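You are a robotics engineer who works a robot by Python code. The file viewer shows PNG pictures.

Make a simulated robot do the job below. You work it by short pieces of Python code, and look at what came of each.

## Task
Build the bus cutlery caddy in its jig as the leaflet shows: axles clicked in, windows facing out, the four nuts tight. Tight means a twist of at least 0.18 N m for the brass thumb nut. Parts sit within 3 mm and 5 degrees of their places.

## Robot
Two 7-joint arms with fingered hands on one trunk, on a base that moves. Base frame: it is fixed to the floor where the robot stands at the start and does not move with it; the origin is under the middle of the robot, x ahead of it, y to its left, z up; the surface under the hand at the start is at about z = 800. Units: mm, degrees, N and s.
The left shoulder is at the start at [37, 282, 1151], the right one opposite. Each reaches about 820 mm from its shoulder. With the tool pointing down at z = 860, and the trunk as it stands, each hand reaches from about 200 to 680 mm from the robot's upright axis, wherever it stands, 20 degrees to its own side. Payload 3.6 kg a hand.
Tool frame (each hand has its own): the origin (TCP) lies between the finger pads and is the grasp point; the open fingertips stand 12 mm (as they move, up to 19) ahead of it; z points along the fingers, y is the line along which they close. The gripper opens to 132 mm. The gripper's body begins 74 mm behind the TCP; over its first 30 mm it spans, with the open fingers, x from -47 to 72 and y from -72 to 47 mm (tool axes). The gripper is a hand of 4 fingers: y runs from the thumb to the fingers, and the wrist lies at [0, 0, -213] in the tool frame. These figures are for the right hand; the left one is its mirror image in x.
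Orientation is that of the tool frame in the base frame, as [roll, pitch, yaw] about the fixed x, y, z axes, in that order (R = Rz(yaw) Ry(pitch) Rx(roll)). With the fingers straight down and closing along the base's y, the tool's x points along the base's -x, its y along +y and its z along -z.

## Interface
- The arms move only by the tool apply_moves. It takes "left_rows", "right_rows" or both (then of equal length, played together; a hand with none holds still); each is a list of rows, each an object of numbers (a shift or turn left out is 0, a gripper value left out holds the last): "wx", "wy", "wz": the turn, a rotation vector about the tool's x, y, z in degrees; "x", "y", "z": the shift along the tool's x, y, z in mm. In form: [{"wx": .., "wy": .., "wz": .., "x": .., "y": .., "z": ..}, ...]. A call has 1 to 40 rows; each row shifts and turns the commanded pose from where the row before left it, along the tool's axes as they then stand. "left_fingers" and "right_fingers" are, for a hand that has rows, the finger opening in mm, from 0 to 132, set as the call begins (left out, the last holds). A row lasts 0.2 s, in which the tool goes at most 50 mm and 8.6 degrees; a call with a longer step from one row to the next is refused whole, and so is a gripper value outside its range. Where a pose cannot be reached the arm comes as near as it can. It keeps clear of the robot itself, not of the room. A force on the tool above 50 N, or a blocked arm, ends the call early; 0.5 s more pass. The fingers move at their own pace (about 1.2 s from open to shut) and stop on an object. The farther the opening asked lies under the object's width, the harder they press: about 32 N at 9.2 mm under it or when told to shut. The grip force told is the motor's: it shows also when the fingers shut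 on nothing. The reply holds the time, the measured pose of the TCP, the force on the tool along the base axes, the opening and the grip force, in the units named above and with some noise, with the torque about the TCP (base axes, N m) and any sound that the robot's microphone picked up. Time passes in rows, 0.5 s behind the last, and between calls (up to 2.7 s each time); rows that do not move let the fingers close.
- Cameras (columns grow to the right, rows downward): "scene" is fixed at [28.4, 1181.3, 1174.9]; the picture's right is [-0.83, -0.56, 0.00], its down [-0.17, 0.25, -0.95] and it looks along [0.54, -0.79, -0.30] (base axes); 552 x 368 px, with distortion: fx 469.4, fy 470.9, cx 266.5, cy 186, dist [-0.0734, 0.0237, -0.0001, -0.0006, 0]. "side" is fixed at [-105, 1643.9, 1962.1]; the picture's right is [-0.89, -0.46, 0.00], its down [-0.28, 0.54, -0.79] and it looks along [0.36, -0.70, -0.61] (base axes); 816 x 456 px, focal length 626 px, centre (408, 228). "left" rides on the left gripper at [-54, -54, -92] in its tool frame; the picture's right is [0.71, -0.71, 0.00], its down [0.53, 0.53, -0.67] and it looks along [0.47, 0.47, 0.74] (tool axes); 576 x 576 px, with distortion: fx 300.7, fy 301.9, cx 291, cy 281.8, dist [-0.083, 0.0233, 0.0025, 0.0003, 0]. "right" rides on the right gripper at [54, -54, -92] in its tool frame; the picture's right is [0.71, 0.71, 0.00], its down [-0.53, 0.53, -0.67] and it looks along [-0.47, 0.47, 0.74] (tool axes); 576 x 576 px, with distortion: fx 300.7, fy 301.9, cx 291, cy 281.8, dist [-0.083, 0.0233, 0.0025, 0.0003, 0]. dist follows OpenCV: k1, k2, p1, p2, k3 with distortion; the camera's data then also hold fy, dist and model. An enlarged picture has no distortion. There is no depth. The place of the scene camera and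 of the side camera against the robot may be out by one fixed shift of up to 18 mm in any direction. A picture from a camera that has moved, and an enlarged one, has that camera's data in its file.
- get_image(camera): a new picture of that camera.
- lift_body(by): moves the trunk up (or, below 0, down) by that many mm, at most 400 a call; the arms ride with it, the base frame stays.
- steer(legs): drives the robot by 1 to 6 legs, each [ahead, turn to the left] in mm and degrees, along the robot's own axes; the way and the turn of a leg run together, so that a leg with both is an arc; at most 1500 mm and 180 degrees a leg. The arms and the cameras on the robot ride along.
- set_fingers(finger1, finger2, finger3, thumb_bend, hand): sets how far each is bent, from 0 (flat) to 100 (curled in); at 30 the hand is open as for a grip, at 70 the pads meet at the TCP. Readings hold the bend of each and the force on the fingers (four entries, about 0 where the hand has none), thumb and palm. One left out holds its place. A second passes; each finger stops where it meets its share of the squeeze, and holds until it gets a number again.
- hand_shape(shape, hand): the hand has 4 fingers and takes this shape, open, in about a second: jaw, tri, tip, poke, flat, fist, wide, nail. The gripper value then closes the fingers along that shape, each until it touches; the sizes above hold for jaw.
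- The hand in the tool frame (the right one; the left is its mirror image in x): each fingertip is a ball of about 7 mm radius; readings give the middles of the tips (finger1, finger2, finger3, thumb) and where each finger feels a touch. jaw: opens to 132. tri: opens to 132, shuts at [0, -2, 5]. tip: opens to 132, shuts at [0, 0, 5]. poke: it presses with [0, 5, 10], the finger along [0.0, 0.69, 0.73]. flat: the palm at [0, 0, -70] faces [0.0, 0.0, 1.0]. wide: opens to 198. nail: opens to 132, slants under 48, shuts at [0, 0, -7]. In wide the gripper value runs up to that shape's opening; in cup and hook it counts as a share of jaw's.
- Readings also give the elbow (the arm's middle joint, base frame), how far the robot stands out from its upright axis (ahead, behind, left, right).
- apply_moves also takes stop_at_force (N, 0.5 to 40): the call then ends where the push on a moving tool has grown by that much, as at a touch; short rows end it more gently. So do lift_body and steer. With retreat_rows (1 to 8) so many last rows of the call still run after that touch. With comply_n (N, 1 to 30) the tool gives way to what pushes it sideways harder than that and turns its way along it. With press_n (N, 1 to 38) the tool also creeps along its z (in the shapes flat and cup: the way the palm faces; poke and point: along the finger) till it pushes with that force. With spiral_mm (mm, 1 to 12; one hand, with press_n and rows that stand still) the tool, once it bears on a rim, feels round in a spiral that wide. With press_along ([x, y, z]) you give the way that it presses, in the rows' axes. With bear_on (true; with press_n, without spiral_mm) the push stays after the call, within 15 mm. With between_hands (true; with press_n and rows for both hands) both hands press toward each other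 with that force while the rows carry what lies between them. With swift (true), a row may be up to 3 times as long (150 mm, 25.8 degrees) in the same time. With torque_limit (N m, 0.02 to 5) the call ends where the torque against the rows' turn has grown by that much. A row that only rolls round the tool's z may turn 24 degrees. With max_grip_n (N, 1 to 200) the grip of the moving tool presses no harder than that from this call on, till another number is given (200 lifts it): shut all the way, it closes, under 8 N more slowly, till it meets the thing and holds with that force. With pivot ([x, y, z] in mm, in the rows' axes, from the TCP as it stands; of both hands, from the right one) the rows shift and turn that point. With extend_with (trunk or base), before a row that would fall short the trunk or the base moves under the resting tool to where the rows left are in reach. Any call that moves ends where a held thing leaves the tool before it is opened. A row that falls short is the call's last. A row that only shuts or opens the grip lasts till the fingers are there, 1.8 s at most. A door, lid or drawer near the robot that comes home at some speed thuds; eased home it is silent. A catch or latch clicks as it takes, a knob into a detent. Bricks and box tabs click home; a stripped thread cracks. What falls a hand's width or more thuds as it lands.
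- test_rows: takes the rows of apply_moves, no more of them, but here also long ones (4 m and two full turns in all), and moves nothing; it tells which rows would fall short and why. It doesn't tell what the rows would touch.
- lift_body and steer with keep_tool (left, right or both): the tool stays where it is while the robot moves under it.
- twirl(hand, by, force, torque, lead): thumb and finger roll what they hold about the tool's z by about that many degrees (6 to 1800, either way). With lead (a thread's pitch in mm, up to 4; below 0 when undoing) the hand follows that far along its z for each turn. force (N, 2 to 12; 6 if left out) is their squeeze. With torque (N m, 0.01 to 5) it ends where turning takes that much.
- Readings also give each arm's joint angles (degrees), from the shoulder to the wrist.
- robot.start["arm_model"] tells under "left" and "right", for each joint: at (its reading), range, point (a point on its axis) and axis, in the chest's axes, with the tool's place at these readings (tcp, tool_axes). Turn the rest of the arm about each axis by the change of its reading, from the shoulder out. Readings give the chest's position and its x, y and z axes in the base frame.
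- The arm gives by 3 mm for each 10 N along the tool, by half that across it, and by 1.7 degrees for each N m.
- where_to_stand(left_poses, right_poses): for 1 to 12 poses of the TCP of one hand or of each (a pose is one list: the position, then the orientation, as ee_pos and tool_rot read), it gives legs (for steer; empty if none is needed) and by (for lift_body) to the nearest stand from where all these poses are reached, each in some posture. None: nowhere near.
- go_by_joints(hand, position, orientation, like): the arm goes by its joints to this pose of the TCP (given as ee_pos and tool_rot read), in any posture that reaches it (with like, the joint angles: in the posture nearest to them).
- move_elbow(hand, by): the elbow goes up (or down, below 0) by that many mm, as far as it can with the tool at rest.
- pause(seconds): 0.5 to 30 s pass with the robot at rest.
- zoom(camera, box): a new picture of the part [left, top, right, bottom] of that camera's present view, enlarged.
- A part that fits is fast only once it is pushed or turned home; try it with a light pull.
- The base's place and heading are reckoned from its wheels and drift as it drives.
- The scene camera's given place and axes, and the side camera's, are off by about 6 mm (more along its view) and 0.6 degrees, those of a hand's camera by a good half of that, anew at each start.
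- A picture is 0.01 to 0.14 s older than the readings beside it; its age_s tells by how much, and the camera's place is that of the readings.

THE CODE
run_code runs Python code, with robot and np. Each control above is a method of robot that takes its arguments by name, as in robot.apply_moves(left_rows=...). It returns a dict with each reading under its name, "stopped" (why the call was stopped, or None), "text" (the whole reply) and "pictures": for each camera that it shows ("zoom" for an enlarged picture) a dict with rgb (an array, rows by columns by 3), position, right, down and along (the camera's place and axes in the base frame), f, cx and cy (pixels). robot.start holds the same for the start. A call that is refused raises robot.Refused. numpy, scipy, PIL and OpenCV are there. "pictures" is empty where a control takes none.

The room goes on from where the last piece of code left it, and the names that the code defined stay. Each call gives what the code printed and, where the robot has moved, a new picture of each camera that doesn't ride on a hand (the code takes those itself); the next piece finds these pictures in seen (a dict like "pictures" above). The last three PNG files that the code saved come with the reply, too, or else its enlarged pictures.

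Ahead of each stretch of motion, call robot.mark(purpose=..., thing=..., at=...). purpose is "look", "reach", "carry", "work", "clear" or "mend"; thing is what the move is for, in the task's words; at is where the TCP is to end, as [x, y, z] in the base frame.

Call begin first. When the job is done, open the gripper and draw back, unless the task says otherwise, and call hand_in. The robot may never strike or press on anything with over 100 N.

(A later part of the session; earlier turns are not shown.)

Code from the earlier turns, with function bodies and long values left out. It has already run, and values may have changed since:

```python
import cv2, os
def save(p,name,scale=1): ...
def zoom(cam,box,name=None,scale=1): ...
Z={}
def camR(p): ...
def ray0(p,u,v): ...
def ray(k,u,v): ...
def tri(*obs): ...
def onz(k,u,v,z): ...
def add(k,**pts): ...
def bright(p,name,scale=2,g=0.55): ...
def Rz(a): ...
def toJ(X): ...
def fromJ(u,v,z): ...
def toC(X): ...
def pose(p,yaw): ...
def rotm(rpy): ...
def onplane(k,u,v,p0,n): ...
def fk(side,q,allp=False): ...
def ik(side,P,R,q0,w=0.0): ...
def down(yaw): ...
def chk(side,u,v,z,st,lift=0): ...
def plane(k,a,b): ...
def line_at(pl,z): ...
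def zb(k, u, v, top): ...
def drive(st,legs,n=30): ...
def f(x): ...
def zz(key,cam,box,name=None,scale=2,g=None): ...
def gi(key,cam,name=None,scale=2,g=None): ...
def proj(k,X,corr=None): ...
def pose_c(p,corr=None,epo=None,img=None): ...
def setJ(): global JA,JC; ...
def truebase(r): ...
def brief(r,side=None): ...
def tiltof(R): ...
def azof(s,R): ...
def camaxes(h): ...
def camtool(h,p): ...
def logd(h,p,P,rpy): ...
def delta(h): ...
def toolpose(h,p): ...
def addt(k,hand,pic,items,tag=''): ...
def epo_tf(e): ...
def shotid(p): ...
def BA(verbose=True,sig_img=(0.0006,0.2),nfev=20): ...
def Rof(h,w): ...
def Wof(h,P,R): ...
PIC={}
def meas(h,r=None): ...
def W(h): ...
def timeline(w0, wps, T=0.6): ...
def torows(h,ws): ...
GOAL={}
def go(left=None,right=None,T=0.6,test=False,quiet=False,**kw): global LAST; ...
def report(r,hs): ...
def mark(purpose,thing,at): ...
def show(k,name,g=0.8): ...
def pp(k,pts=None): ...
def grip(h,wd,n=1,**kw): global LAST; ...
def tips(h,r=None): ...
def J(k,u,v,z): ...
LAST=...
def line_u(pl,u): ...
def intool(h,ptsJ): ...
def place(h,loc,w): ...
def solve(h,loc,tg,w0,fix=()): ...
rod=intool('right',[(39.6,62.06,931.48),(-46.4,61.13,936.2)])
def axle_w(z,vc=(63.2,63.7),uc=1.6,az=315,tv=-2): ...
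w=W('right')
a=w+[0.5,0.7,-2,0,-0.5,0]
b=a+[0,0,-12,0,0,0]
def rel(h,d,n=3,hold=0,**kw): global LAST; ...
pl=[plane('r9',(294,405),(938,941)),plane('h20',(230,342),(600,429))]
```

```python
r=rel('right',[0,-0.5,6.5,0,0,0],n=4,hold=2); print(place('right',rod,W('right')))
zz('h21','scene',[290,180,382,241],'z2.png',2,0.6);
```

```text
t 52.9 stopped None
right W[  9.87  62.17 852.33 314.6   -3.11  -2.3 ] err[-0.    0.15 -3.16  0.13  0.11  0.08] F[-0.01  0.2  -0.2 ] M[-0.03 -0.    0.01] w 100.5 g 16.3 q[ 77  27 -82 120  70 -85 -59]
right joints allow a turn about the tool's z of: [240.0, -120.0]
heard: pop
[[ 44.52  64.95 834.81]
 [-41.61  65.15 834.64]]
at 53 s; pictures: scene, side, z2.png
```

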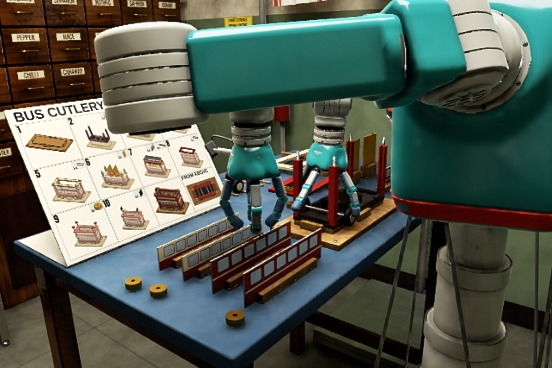

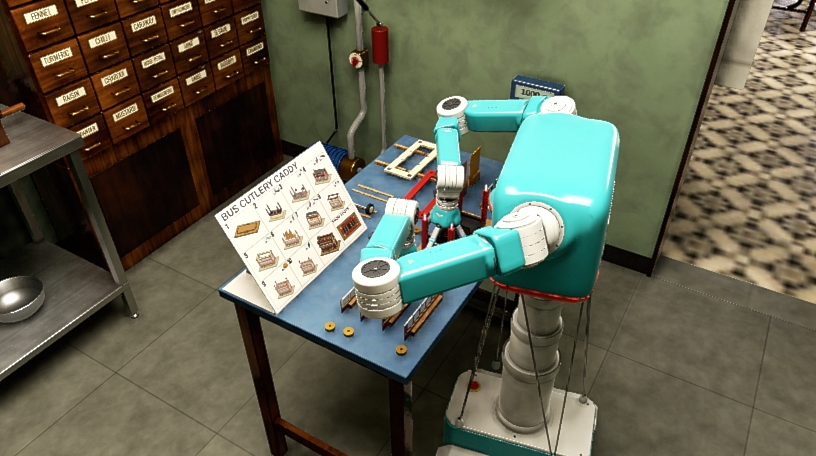

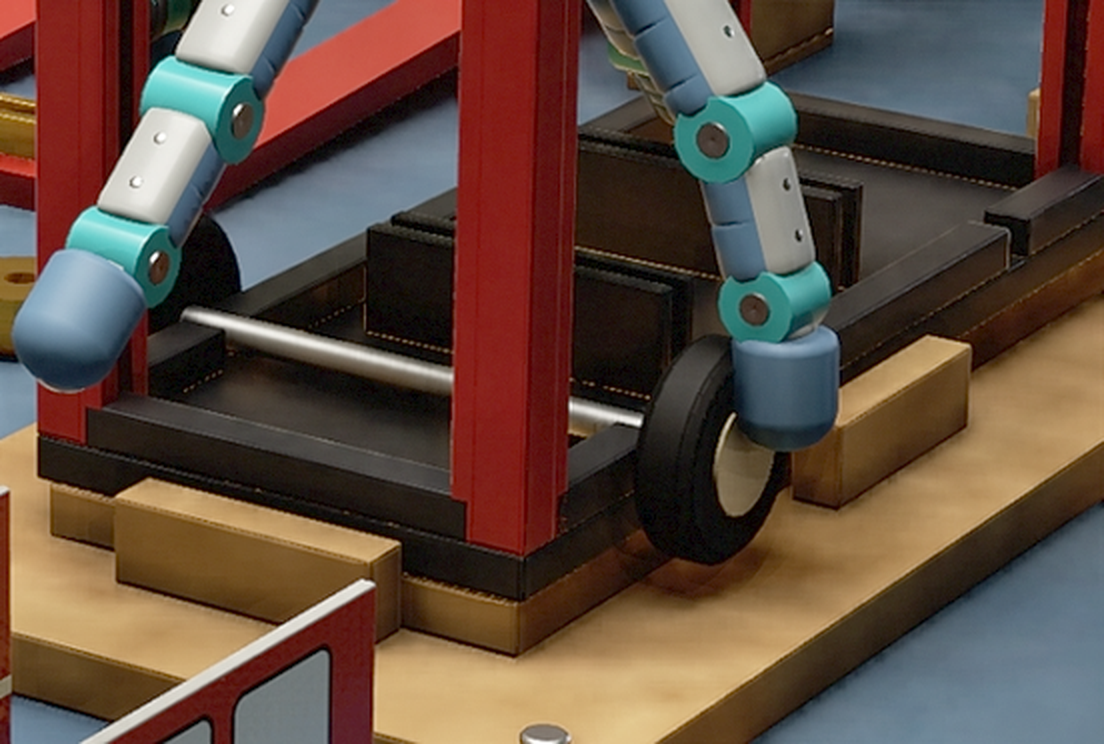

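```python
mark('mend','axle',(9.8,61.7,847))
r=rel('right',[0,-0.6,8,0,0,0],n=3)
w=W('right'); tgt=np.array([9.8,61.6,843.5,314.5,-3.1,-2.3])
r=rel('right',tgt-w,n=8,hold=2,stop_at_force=14); print(place('right',rod,W('right'))); tips('right')
zz('h22','scene',[290,180,382,241],'z2.png',2,0.6);
```

```text
t 53.8 stopped None
right W[  9.21  62.27 860.1  314.48  -3.12  -2.38] err[-0.66  0.7  -0.23 -0.12 -0.02 -0.09] F[-0.5  -0.03 -0.1 ] M[ 0.03  0.03 -0.01] w 100.5 g 15.9 q[ 78  28 -81 121  72 -86 -58]
right joints allow a turn about the tool's z of: [240.0, -120.0]
t 56.0 stopped None
right W[ 10.39  62.27 847.8  314.48  -3.16  -2.47] err[ 0.59  0.67  4.3  -0.02 -0.06 -0.17] F[-0.15 -0.71 11.4 ] M[ 0.02  0.08 -0.01] w 100.4 g 15.0 q[ 76  27 -82 120  70 -85 -59]
right joints allow a turn about the tool's z of: [240.0, -120.0]
heard: snap
[[ 45.06  65.03 830.32]
 [-41.08  65.4  830.08]]
tips [[98.9, 0.4, -12.3], [-0.2, 74.4, 3.8], [-99.2, 0.0, -12.7], [0.5, -54.3, 10.6]] forces [0.1, 14.3, 0.1, 0.0, 15.1, 0.1] bend [0.0, 29.0, 0.0, 34.0] {'right_touch': [None, [1.0, 70.0, -3.5], None, [0.6, -51.3, 6.0]]}
at 56 s; pictures: scene, side, z2.png
```

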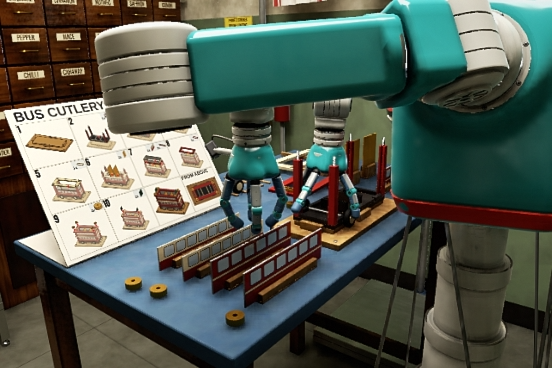

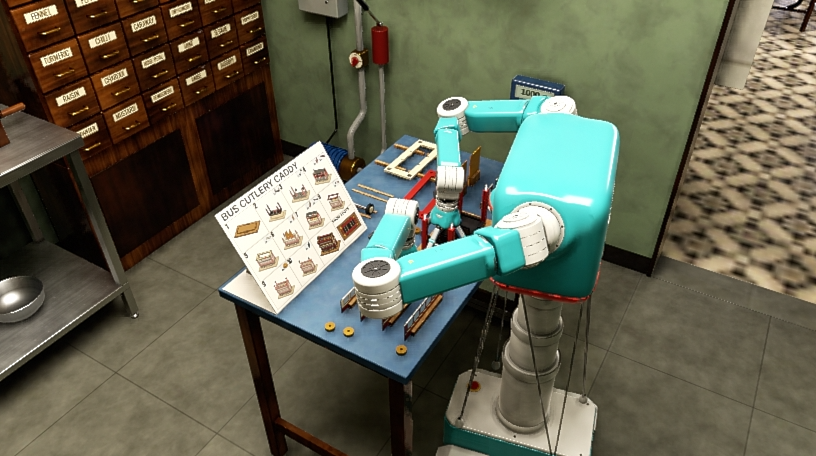

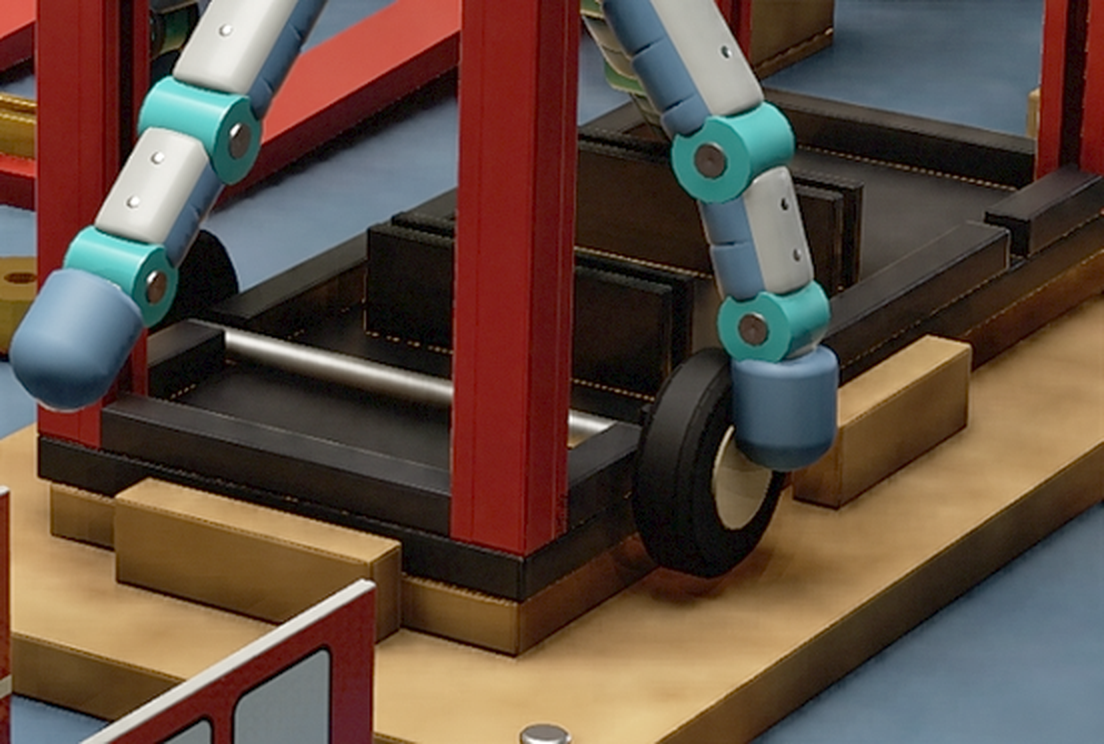

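```python
mark('work','axle',(9.8,62,850))
r=rel('right',[0,0,6.2,0,0,0],n=4,hold=3)
for i in range(2):
    if r['right_contact_force'][2]>-1.9 and 'pop' not in r['text']: r=rel('right',[0,0,0.8,0,0,0],n=1,hold=3)
zz('h23','scene',[290,180,382,241],'z2.png',2,0.6);
```

```text
t 57.5 stopped None
right W[ 11.33  60.04 848.77 314.57  -3.21  -2.26] err[ 0.95 -2.22 -5.24  0.09 -0.05  0.21] F[-0.63  0.46 -0.1 ] M[-0.04  0.02  0.05] w 100.4 g 16.3 q[ 77  27 -82 120  70 -85 -59]
right joints allow a turn about the tool's z of: [240.0, -120.0]
t 58.4 stopped None
right W[ 11.29  59.75 849.27 314.57  -3.22  -2.25] err[-0.04 -0.3  -0.29  0.   -0.01  0.01] F[-0.01  0.1  -1.7 ] M[-0.01 -0.   -0.03] w 100.4 g 16.2 q[ 77  27 -82 121  70 -85 -59]
right joints allow a turn about the tool's z of: [240.0, -120.0]
t 59.3 stopped None
right W[  9.95  59.62 850.34 314.56  -3.16  -2.35] err[-1.34 -0.13  0.27 -0.01  0.06 -0.1 ] F[ 0.07  0.51 -2.2 ] M[ 0.02 -0.02  0.  ] w 100.4 g 16.0 q[ 77  27 -82 121  70 -85 -59]
right joints allow a turn about the tool's z of: [240.0, -120.0]
at 59 s; pictures: scene, side, z2.png
```

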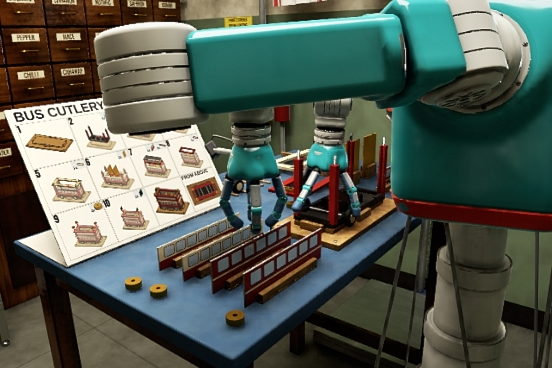

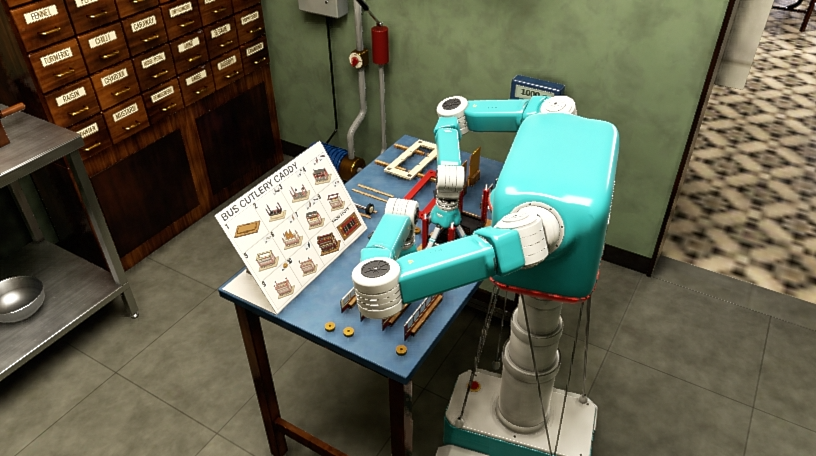

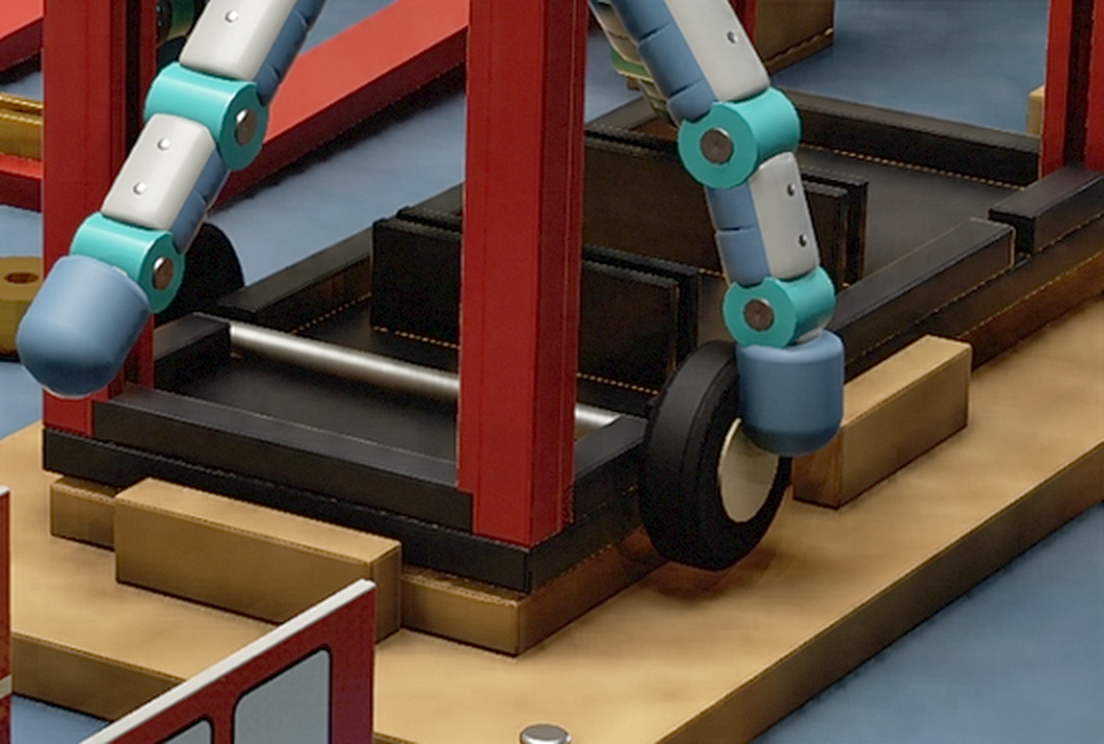

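```python
r=rel('right',[0,0.5,-2.4,0,0,0],n=2)
mark('clear','axle',(10,58,990))
r=robot.set_fingers(finger2=22,thumb_bend=29,hand='right'); LAST=r; report(r,['right']); tips('right')
zz('h24','scene',[290,180,382,241],'z2.png',2,0.6)
go(right=[((8,55,900,315,-2,-2),110),((8,50,995,315,0,0),160),((200,-50,985,315),200),((355,-50,880,315,0,-3),170),((355.7,-3,858,315,0,-3),100)],test=True)
```

```text
t 60.1 stopped None
right W[  9.46  60.53 848.47 314.54  -3.16  -2.34] err[-0.5   0.41  0.53 -0.02  0.    0.01] F[ 0.34 -0.68  0.7 ] M[-0.    0.05 -0.02] w 100.4 g 16.1 q[ 77  27 -82 120  70 -85 -59]
right joints allow a turn about the tool's z of: [240.0, -120.0]
t 61.3 stopped None
right W[  9.78  61.32 847.6  314.52  -3.06  -2.33] err[-0.17  1.2  -0.34 -0.03  0.1   0.02] F[0.19 0.21 0.5 ] M[ 0.   -0.01  0.06] w 109.5 g 0.0 q[ 77  27 -82 120  70 -85 -59]
tips [[98.9, 0.4, -12.3], [0.2, 82.4, 0.2], [-97.7, -0.2, -11.2], [-0.3, -72.6, 5.5]] forces [0.0, 0.1, 0.1, 0.0, 0.1, 0.1] bend [0.0, 21.0, 0.0, 30.0] {}
22 rows
every row is in reach
right fingertips at the last pose, as now bent (base frame): [[802.0, 197.0, 868.0], [727.0, 302.0, 860.0], [815.0, 393.0, 877.0], [881.0, 292.0, 855.0]]
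at 61 s; pictures: scene, side, z2.png
```

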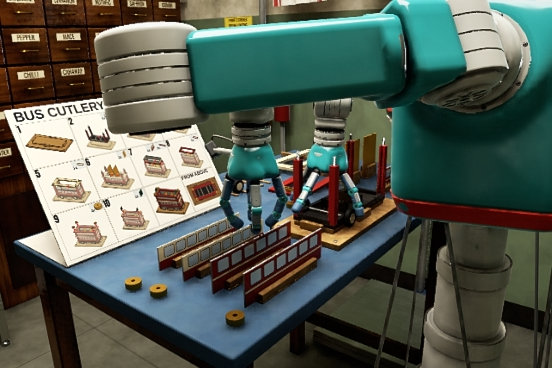

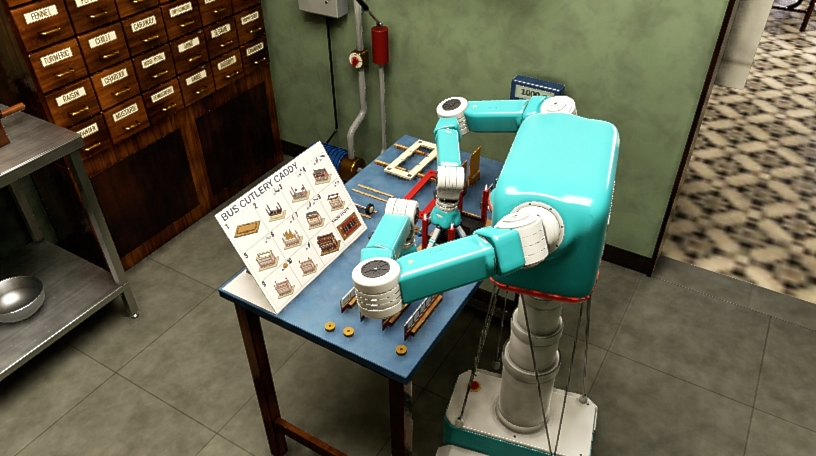

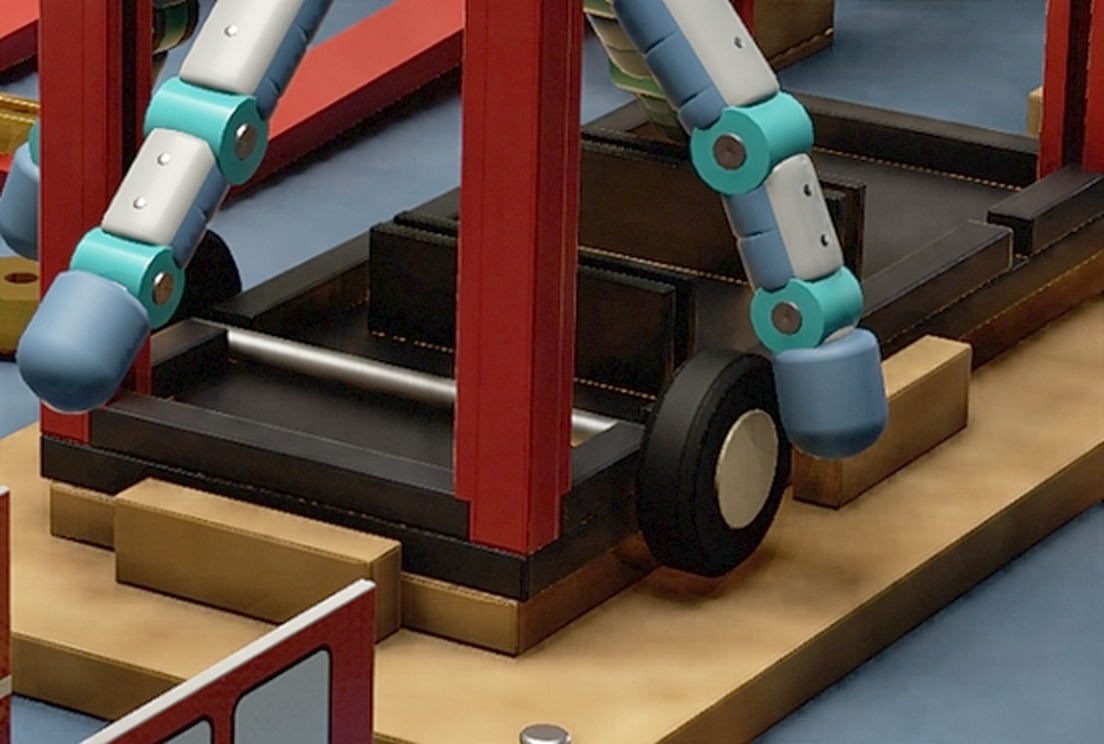

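```python
mark('reach','second axle',(355.7,-1.4,837))
r=go(right=[((8,56,900,315,-2,-2),110),((8,45,1000,315,0,0),160),((190,-55,990,315),200),((355,-55,885,315,0,-2),170),((355.7,-1.4,858,315,0,-2),100)]); tips('right')
show(PIC['right'],'z1.png',0.7); zz('h25','side',[325,150,415,225],'z2.png',1.5,0.7);
```

```text
t 66.4 stopped None
right W[356.53  -2.21 860.37 314.96  -0.13  -1.76] err[ 0.83 -0.81  2.37 -0.04 -0.13  0.24] F[ 0.42 -0.27 -0.3 ] M[-0.01 -0.02 -0.02] w 110.5 g 0.0 q[  80   22  -68   36   82  -83 -140]
right joints allow a turn about the tool's z of: [310.0, -30.0]
tips [[98.9, 0.4, -12.3], [0.1, 81.1, 1.6], [-99.0, -0.3, -12.4], [-0.7, -74.9, 3.5]] forces [0.0, 0.0, 0.1, 0.0, 0.1, 0.0] bend [0.0, 22.0, 0.0, 28.0] {}
at 66 s; pictures: scene, side, z1.png, z2.png
```

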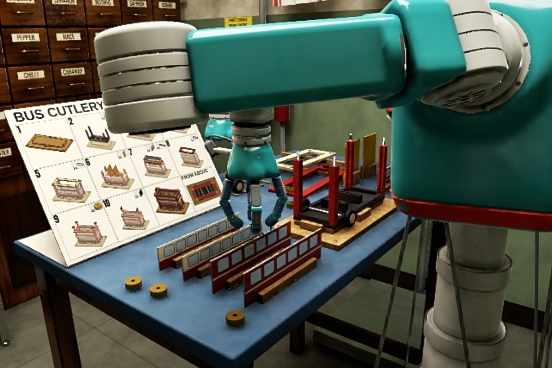

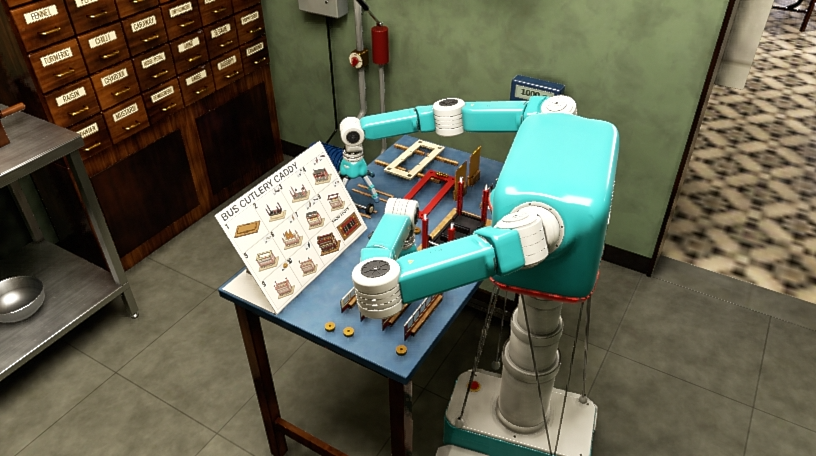

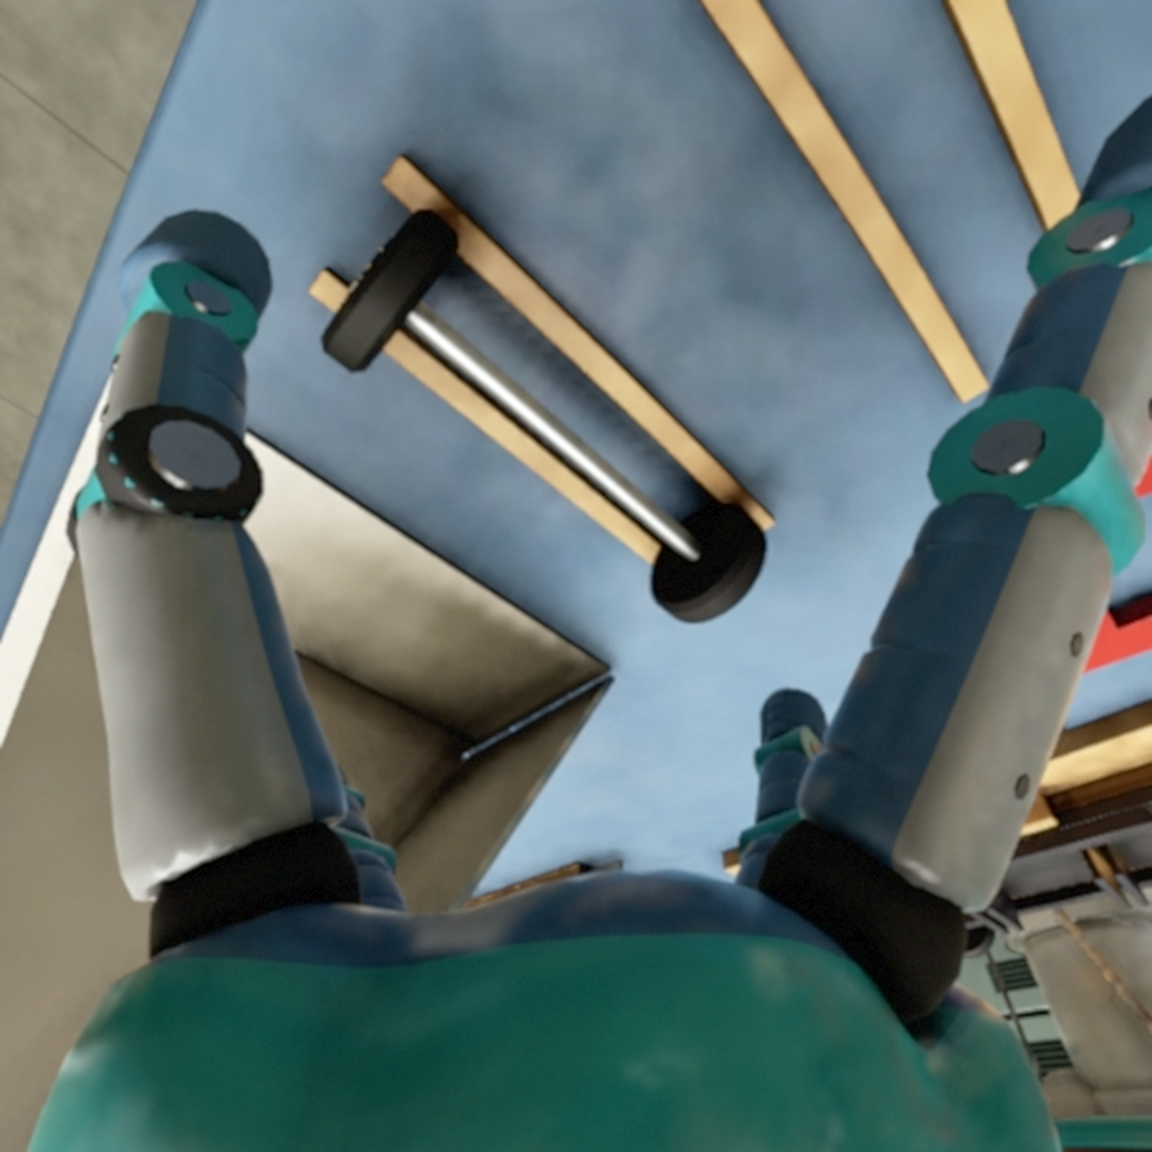

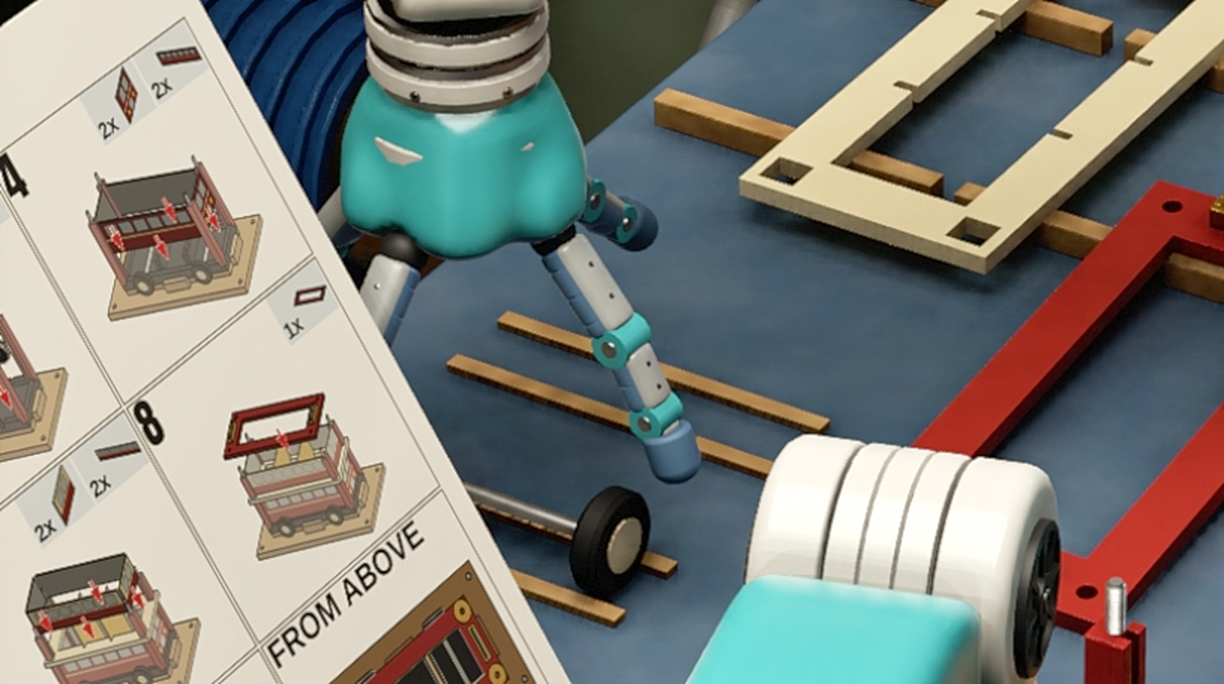

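```python
k=PIC['right']; e=J(k,697,555,818); print(e,J(k,412,322,818))
r=go(right=[((356,-1.4,836.5,315,0,-1),40)],T=0.4,right_fingers=132)
if abs(r['right_contact_force'][2])<3 and max(r['right_finger forces'])<1: r=grip('right',114)
show(PIC['right'],'z1.png',0.7)
```

```text
[305.32  -0.61 818.  ] [403.82   1.25 818.  ]
t 67.6 stopped None
right W[356.03  -2.06 837.03 314.95   0.05  -1.17] err[ 0.03 -0.66  0.53 -0.05  0.05 -0.17] F[ 0.29  0.12 -0.2 ] M[-0.    0.01 -0.03] w 131.6 g 0.2 q[  79   18  -68   30   82  -81 -142]
right joints allow a turn about the tool's z of: [310.0, -30.0]
t 68.9 stopped None
right W[355.42  -2.13 837.32 314.94  -0.08  -1.2 ] err[-0.58 -0.73  0.82 -0.06 -0.08 -0.2 ] F[-0.74  0.65  2.7 ] M[-0.01  0.01 -0.05] w 117.0 g 16.0 q[  79   19  -68   30   82  -81 -142]
right joints allow a turn about the tool's z of: [310.0, -30.0]
tips [[88.4, -0.1, -3.1], [0.2, 63.9, 5.4], [-89.0, -0.4, -3.8], [1.2, -63.8, 6.1]] forces [0.0, 19.0, 0.0, 0.0, 18.6, 0.0] bend [14.0, 35.0, 13.0, 35.0] {'right_touch': [None, [0.1, 60.0, 5.9], None, [-0.3, -61.0, 3.2]]}
at 69 s; pictures: scene, side, z1.png
```

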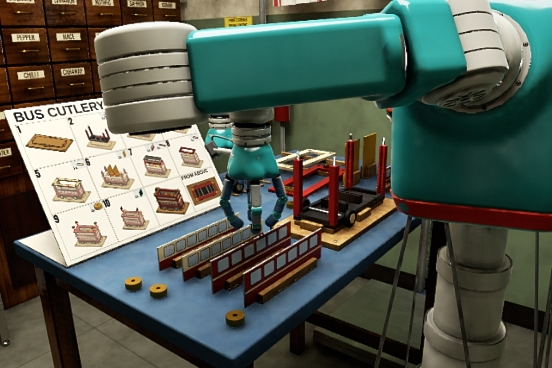

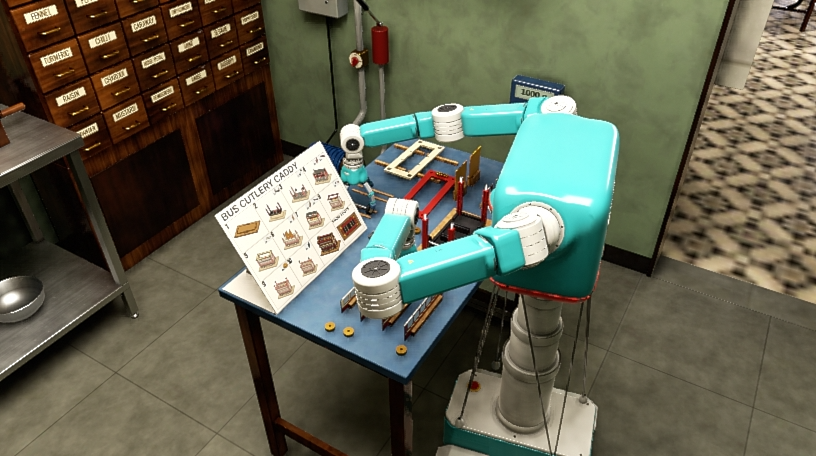

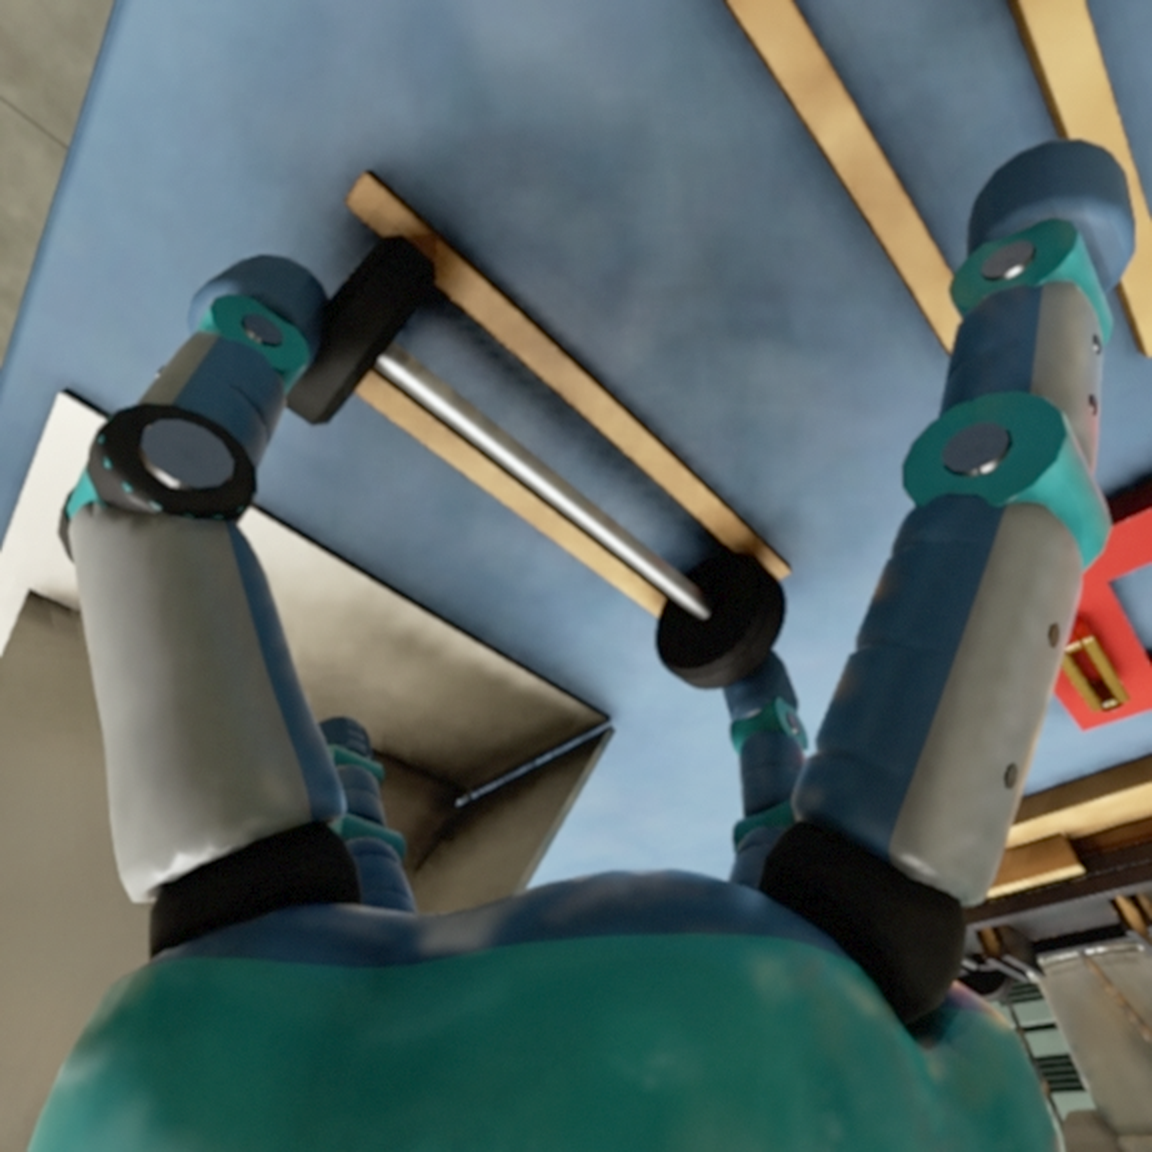

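```python
mark('carry','second axle',(1,-64,851))
wp=[((355,-4,860,315,0,-1),60),((345,-55,885,308,0,0),130),((190,-70,995,225),200),((1,-64,1008,135),200),((1,-64,930,135),110)]
go(right=wp,test=True)
r=go(right=wp); tips('right')
zz('r10','right',[150,60,430,370],'z1.png',2,0.7); zz('h26','scene',[300,125,392,225],'z2.png',2,0.6);
```

```text
33 rows
every row is in reach
right fingertips at the last pose, as now bent (base frame): [[456.0, 349.0, 932.0], [514.0, 257.0, 923.0], [444.0, 172.0, 932.0], [387.0, 265.0, 923.0]]
t 75.9 stopped None
right W[  0.89 -64.14 929.1  135.16  -0.01   0.16] err[-0.11 -0.14 -0.9   0.16 -0.01  0.16] F[ 0.29  0.22 -1.3 ] M[-0.03 -0.02  0.03] w 118.0 g 13.9 q[ 77  52 -72 142  86 -89 118]
right joints allow a turn about the tool's z of: [50.0, -290.0]
heard: pop
tips [[78.4, 0.5, 2.8], [-0.2, 63.2, 6.1], [-74.7, 0.4, 4.5], [1.2, -63.8, 6.1]] forces [0.1, 12.6, 0.0, 0.1, 12.5, 0.0] bend [24.0, 36.0, 28.0, 34.0] {'right_touch': [None, [-0.1, 60.1, 6.0], None, [0.4, -61.4, 3.7]]}
at 76 s; pictures: scene, side, z1.png, z2.png
```

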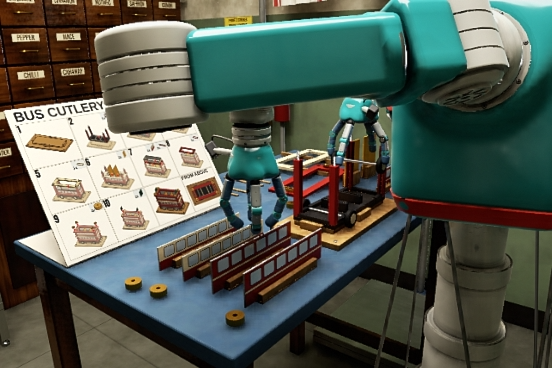

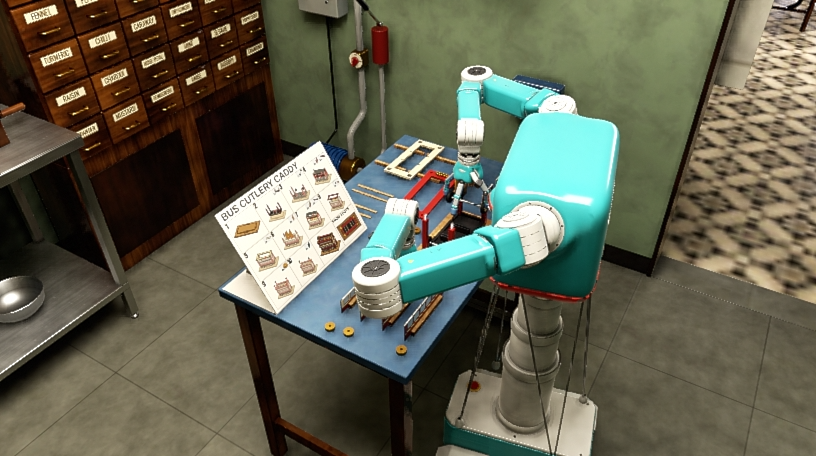

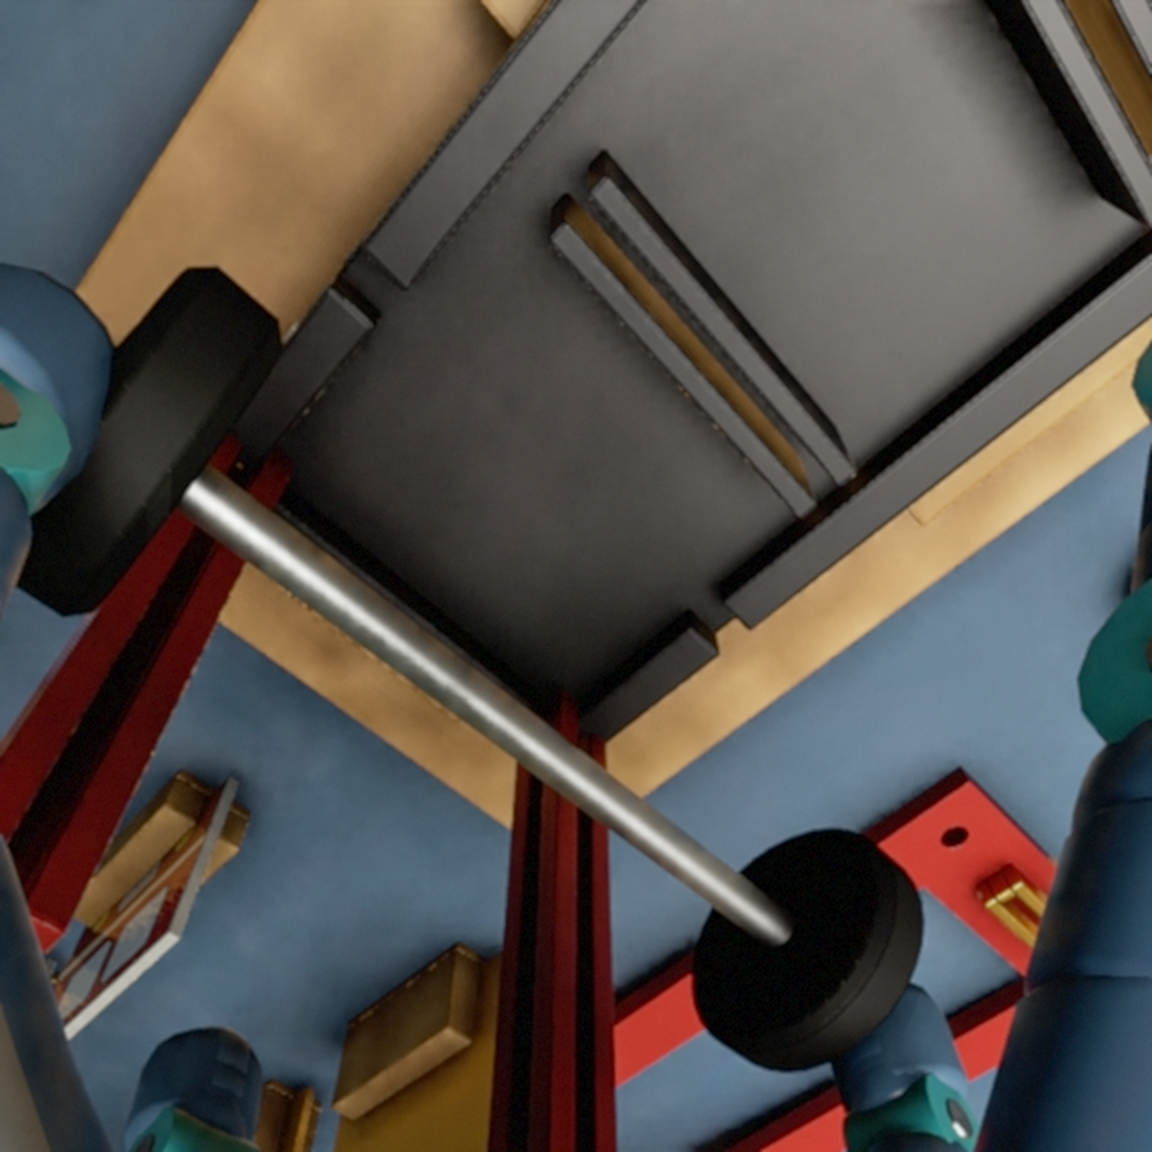

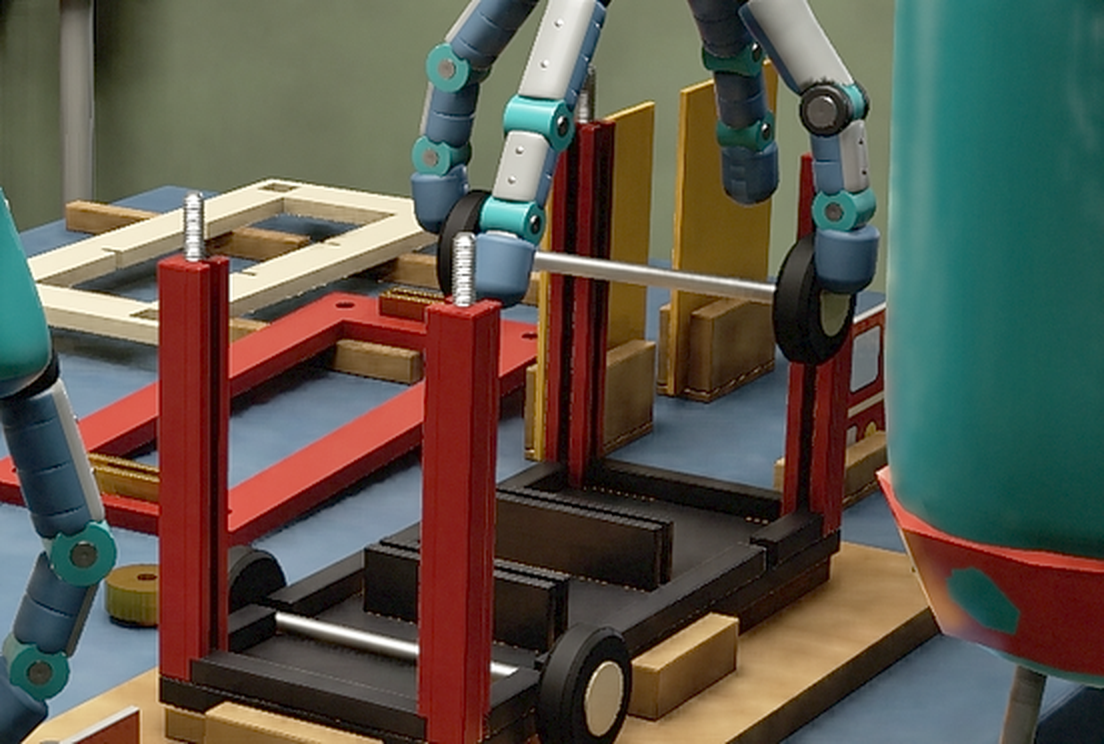

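```python
zz('h27','scene',[290,180,382,241],'z1.png',2,0.6)
a=Z['h24']['rgb'].astype(float);b=Z['h27']['rgb'].astype(float)
im=np.dstack([a.mean(2),b.mean(2),b.mean(2)]); save((255*(im/255)**0.6).astype(np.uint8),'z2.png',2)
print(r['text'])
```

```text
time: 75.9
left_ee_pos: [467.5, 624.5, 893.9]
left_tool_rot: [-179.9, -0.3, -138.6]
left_contact_force: [0.0, -0.8, 0.5]
left_moment: [0.02, -0.01, 0.0]
left_grip_width: 33.0
left_grasp_force: 0.1
left_shape: jaw
left_bend: [60.0, 60.0, 60.0, 60.0]
left_finger forces: [0.0, 0.0, 0.0, 0.0, 0.0, 0.0]
left_fingertips: [[-24.1, -0.1, 5.0], [-0.4, 23.1, 5.1], [24.1, 0.4, 5.9], [0.0, -23.4, 4.8]]
left_joint angles: [70.6, 60.3, -73.1, 131.1, -98.6, 84.2, 28.3]
left_elbow: [375.0, 897.3, 1141.5]
right_ee_pos: [450.4, 261.0, 929.3]
right_tool_rot: [180.0, 0.2, 86.4]
right_contact_force: [0.3, 0.2, -1.3]
right_moment: [-0.03, -0.02, 0.03]
right_grip_width: 118.0
right_grasp_force: 13.9
right_shape: tip
right_bend: [24.0, 36.0, 28.0, 34.0]
right_finger forces: [0.1, 12.6, 0.0, 0.1, 12.5, 0.0]
right_fingertips: [[78.4, 0.5, 2.8], [-0.2, 63.2, 6.1], [-74.7, 0.4, 4.5], [1.2, -63.8, 6.1]]
right_touch: [-, [-0.1, 60.1, 6.0], -, [0.4, -61.4, 3.7]]
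right_joint angles: [77.0, 51.5, -71.6, 142.3, 85.7, -89.3, 117.8]
right_elbow: [539.3, -13.9, 1149.4]
right joints allow a turn about the tool's z of: [50.0, -290.0]
trunk travel left (down, up): [-424.0, 252.0]
robot x, y, heading: [167.7, 376.6, 8.8]
stands out: [438.0, 257.0, 550.0, 501.0]
chest position: [173.6, 378.2, 1147.3]
chest axes: [[0.9889, 0.1454, -0.0293], [-0.1454, 0.9894, 0.0], [0.029, 0.0043, 0.9996]]
heard: pop
at 76 s; pictures: z1.png, z2.png
```

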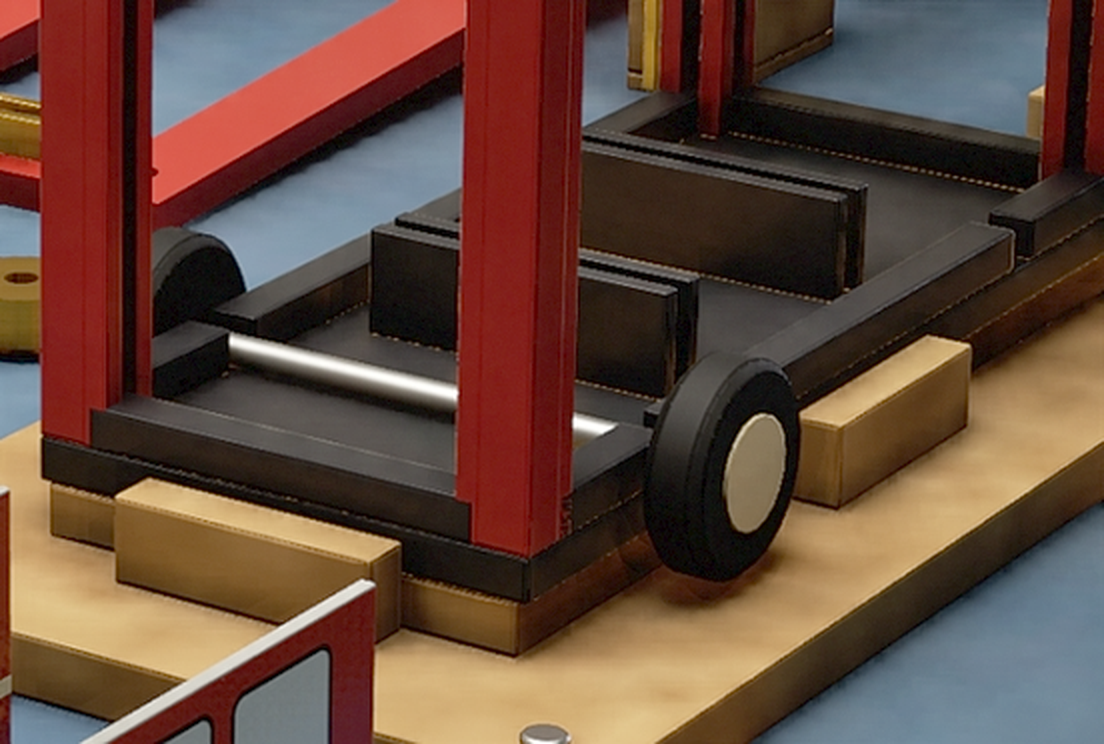

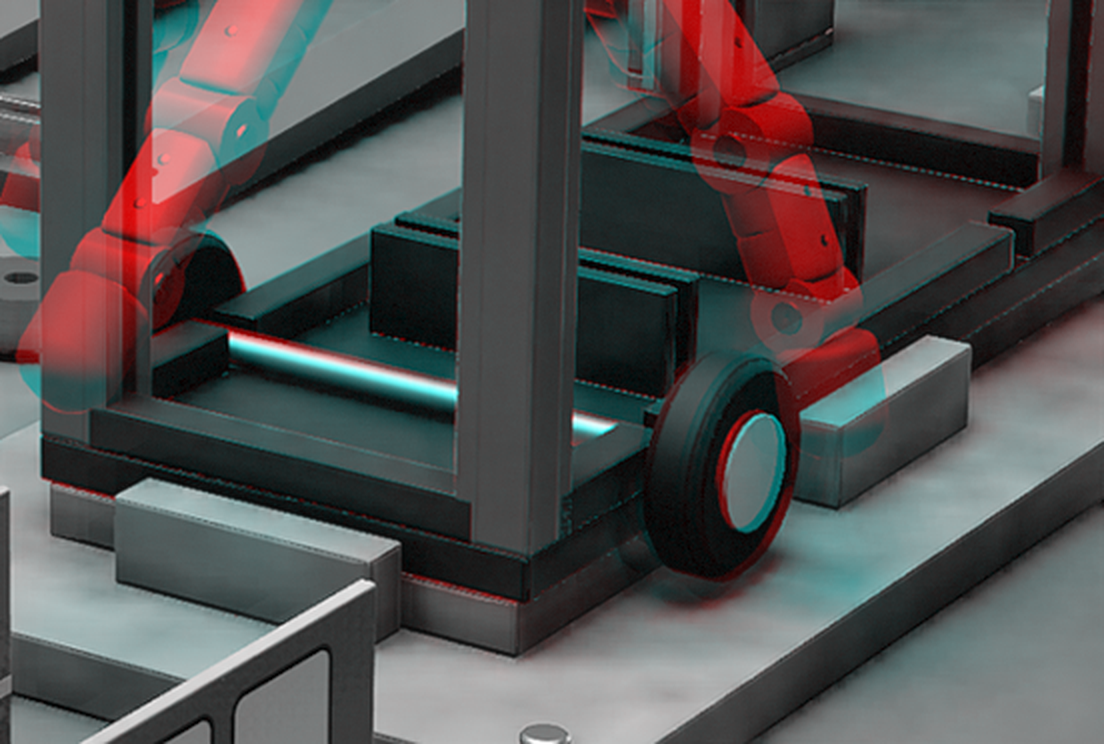

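```python
pl=[plane('r10',(200,492),(782,929)),plane('h26',(540,264),(772,293))]
print([line_u(pl,u)[0] for u in(-43,43)],J('r10',782,929,line_u(pl,50)[0][1]),W('right'))
print([J('r10',*p,835.1)[:2] for p in[(366,249),(407,289),(333,287),(374,325),(723,602),(751,628),(688,626),(717,652)]])
for k in('h22','h24','h27'):
    a=Z[k]['rgb'].astype(float).mean(2); print(k,[np.argmax(cv2.GaussianBlur(a,(0,0),1.0)[150:215,x])+150 for x in(125,160,215)])
print('floor top',zb('h27',527,557,onz('h27',527,601,820.1)))
```

```text
[array([-69.22, 910.87]), array([-68.99, 908.64])] [ 52.48 -68.93 908.46] [  0.89 -64.14 929.1  135.16  -0.01   0.16]
[array([-46.23, -60.59]), array([-38.12, -60.58]), array([-46.62, -68.66]), array([-38.52, -68.6 ]), array([ 40.49, -61.16]), array([ 48.85, -60.97]), array([ 39.7 , -69.48]), array([ 48.34, -69.3 ])]
h22 [np.int64(171), np.int64(179), np.int64(192)]
h24 [np.int64(170), np.int64(178), np.int64(192)]
h27 [np.int64(172), np.int64(181), np.int64(194)]
floor top 827.7346318522082
at 76 s; pictures: none, as the robot has not moved
```

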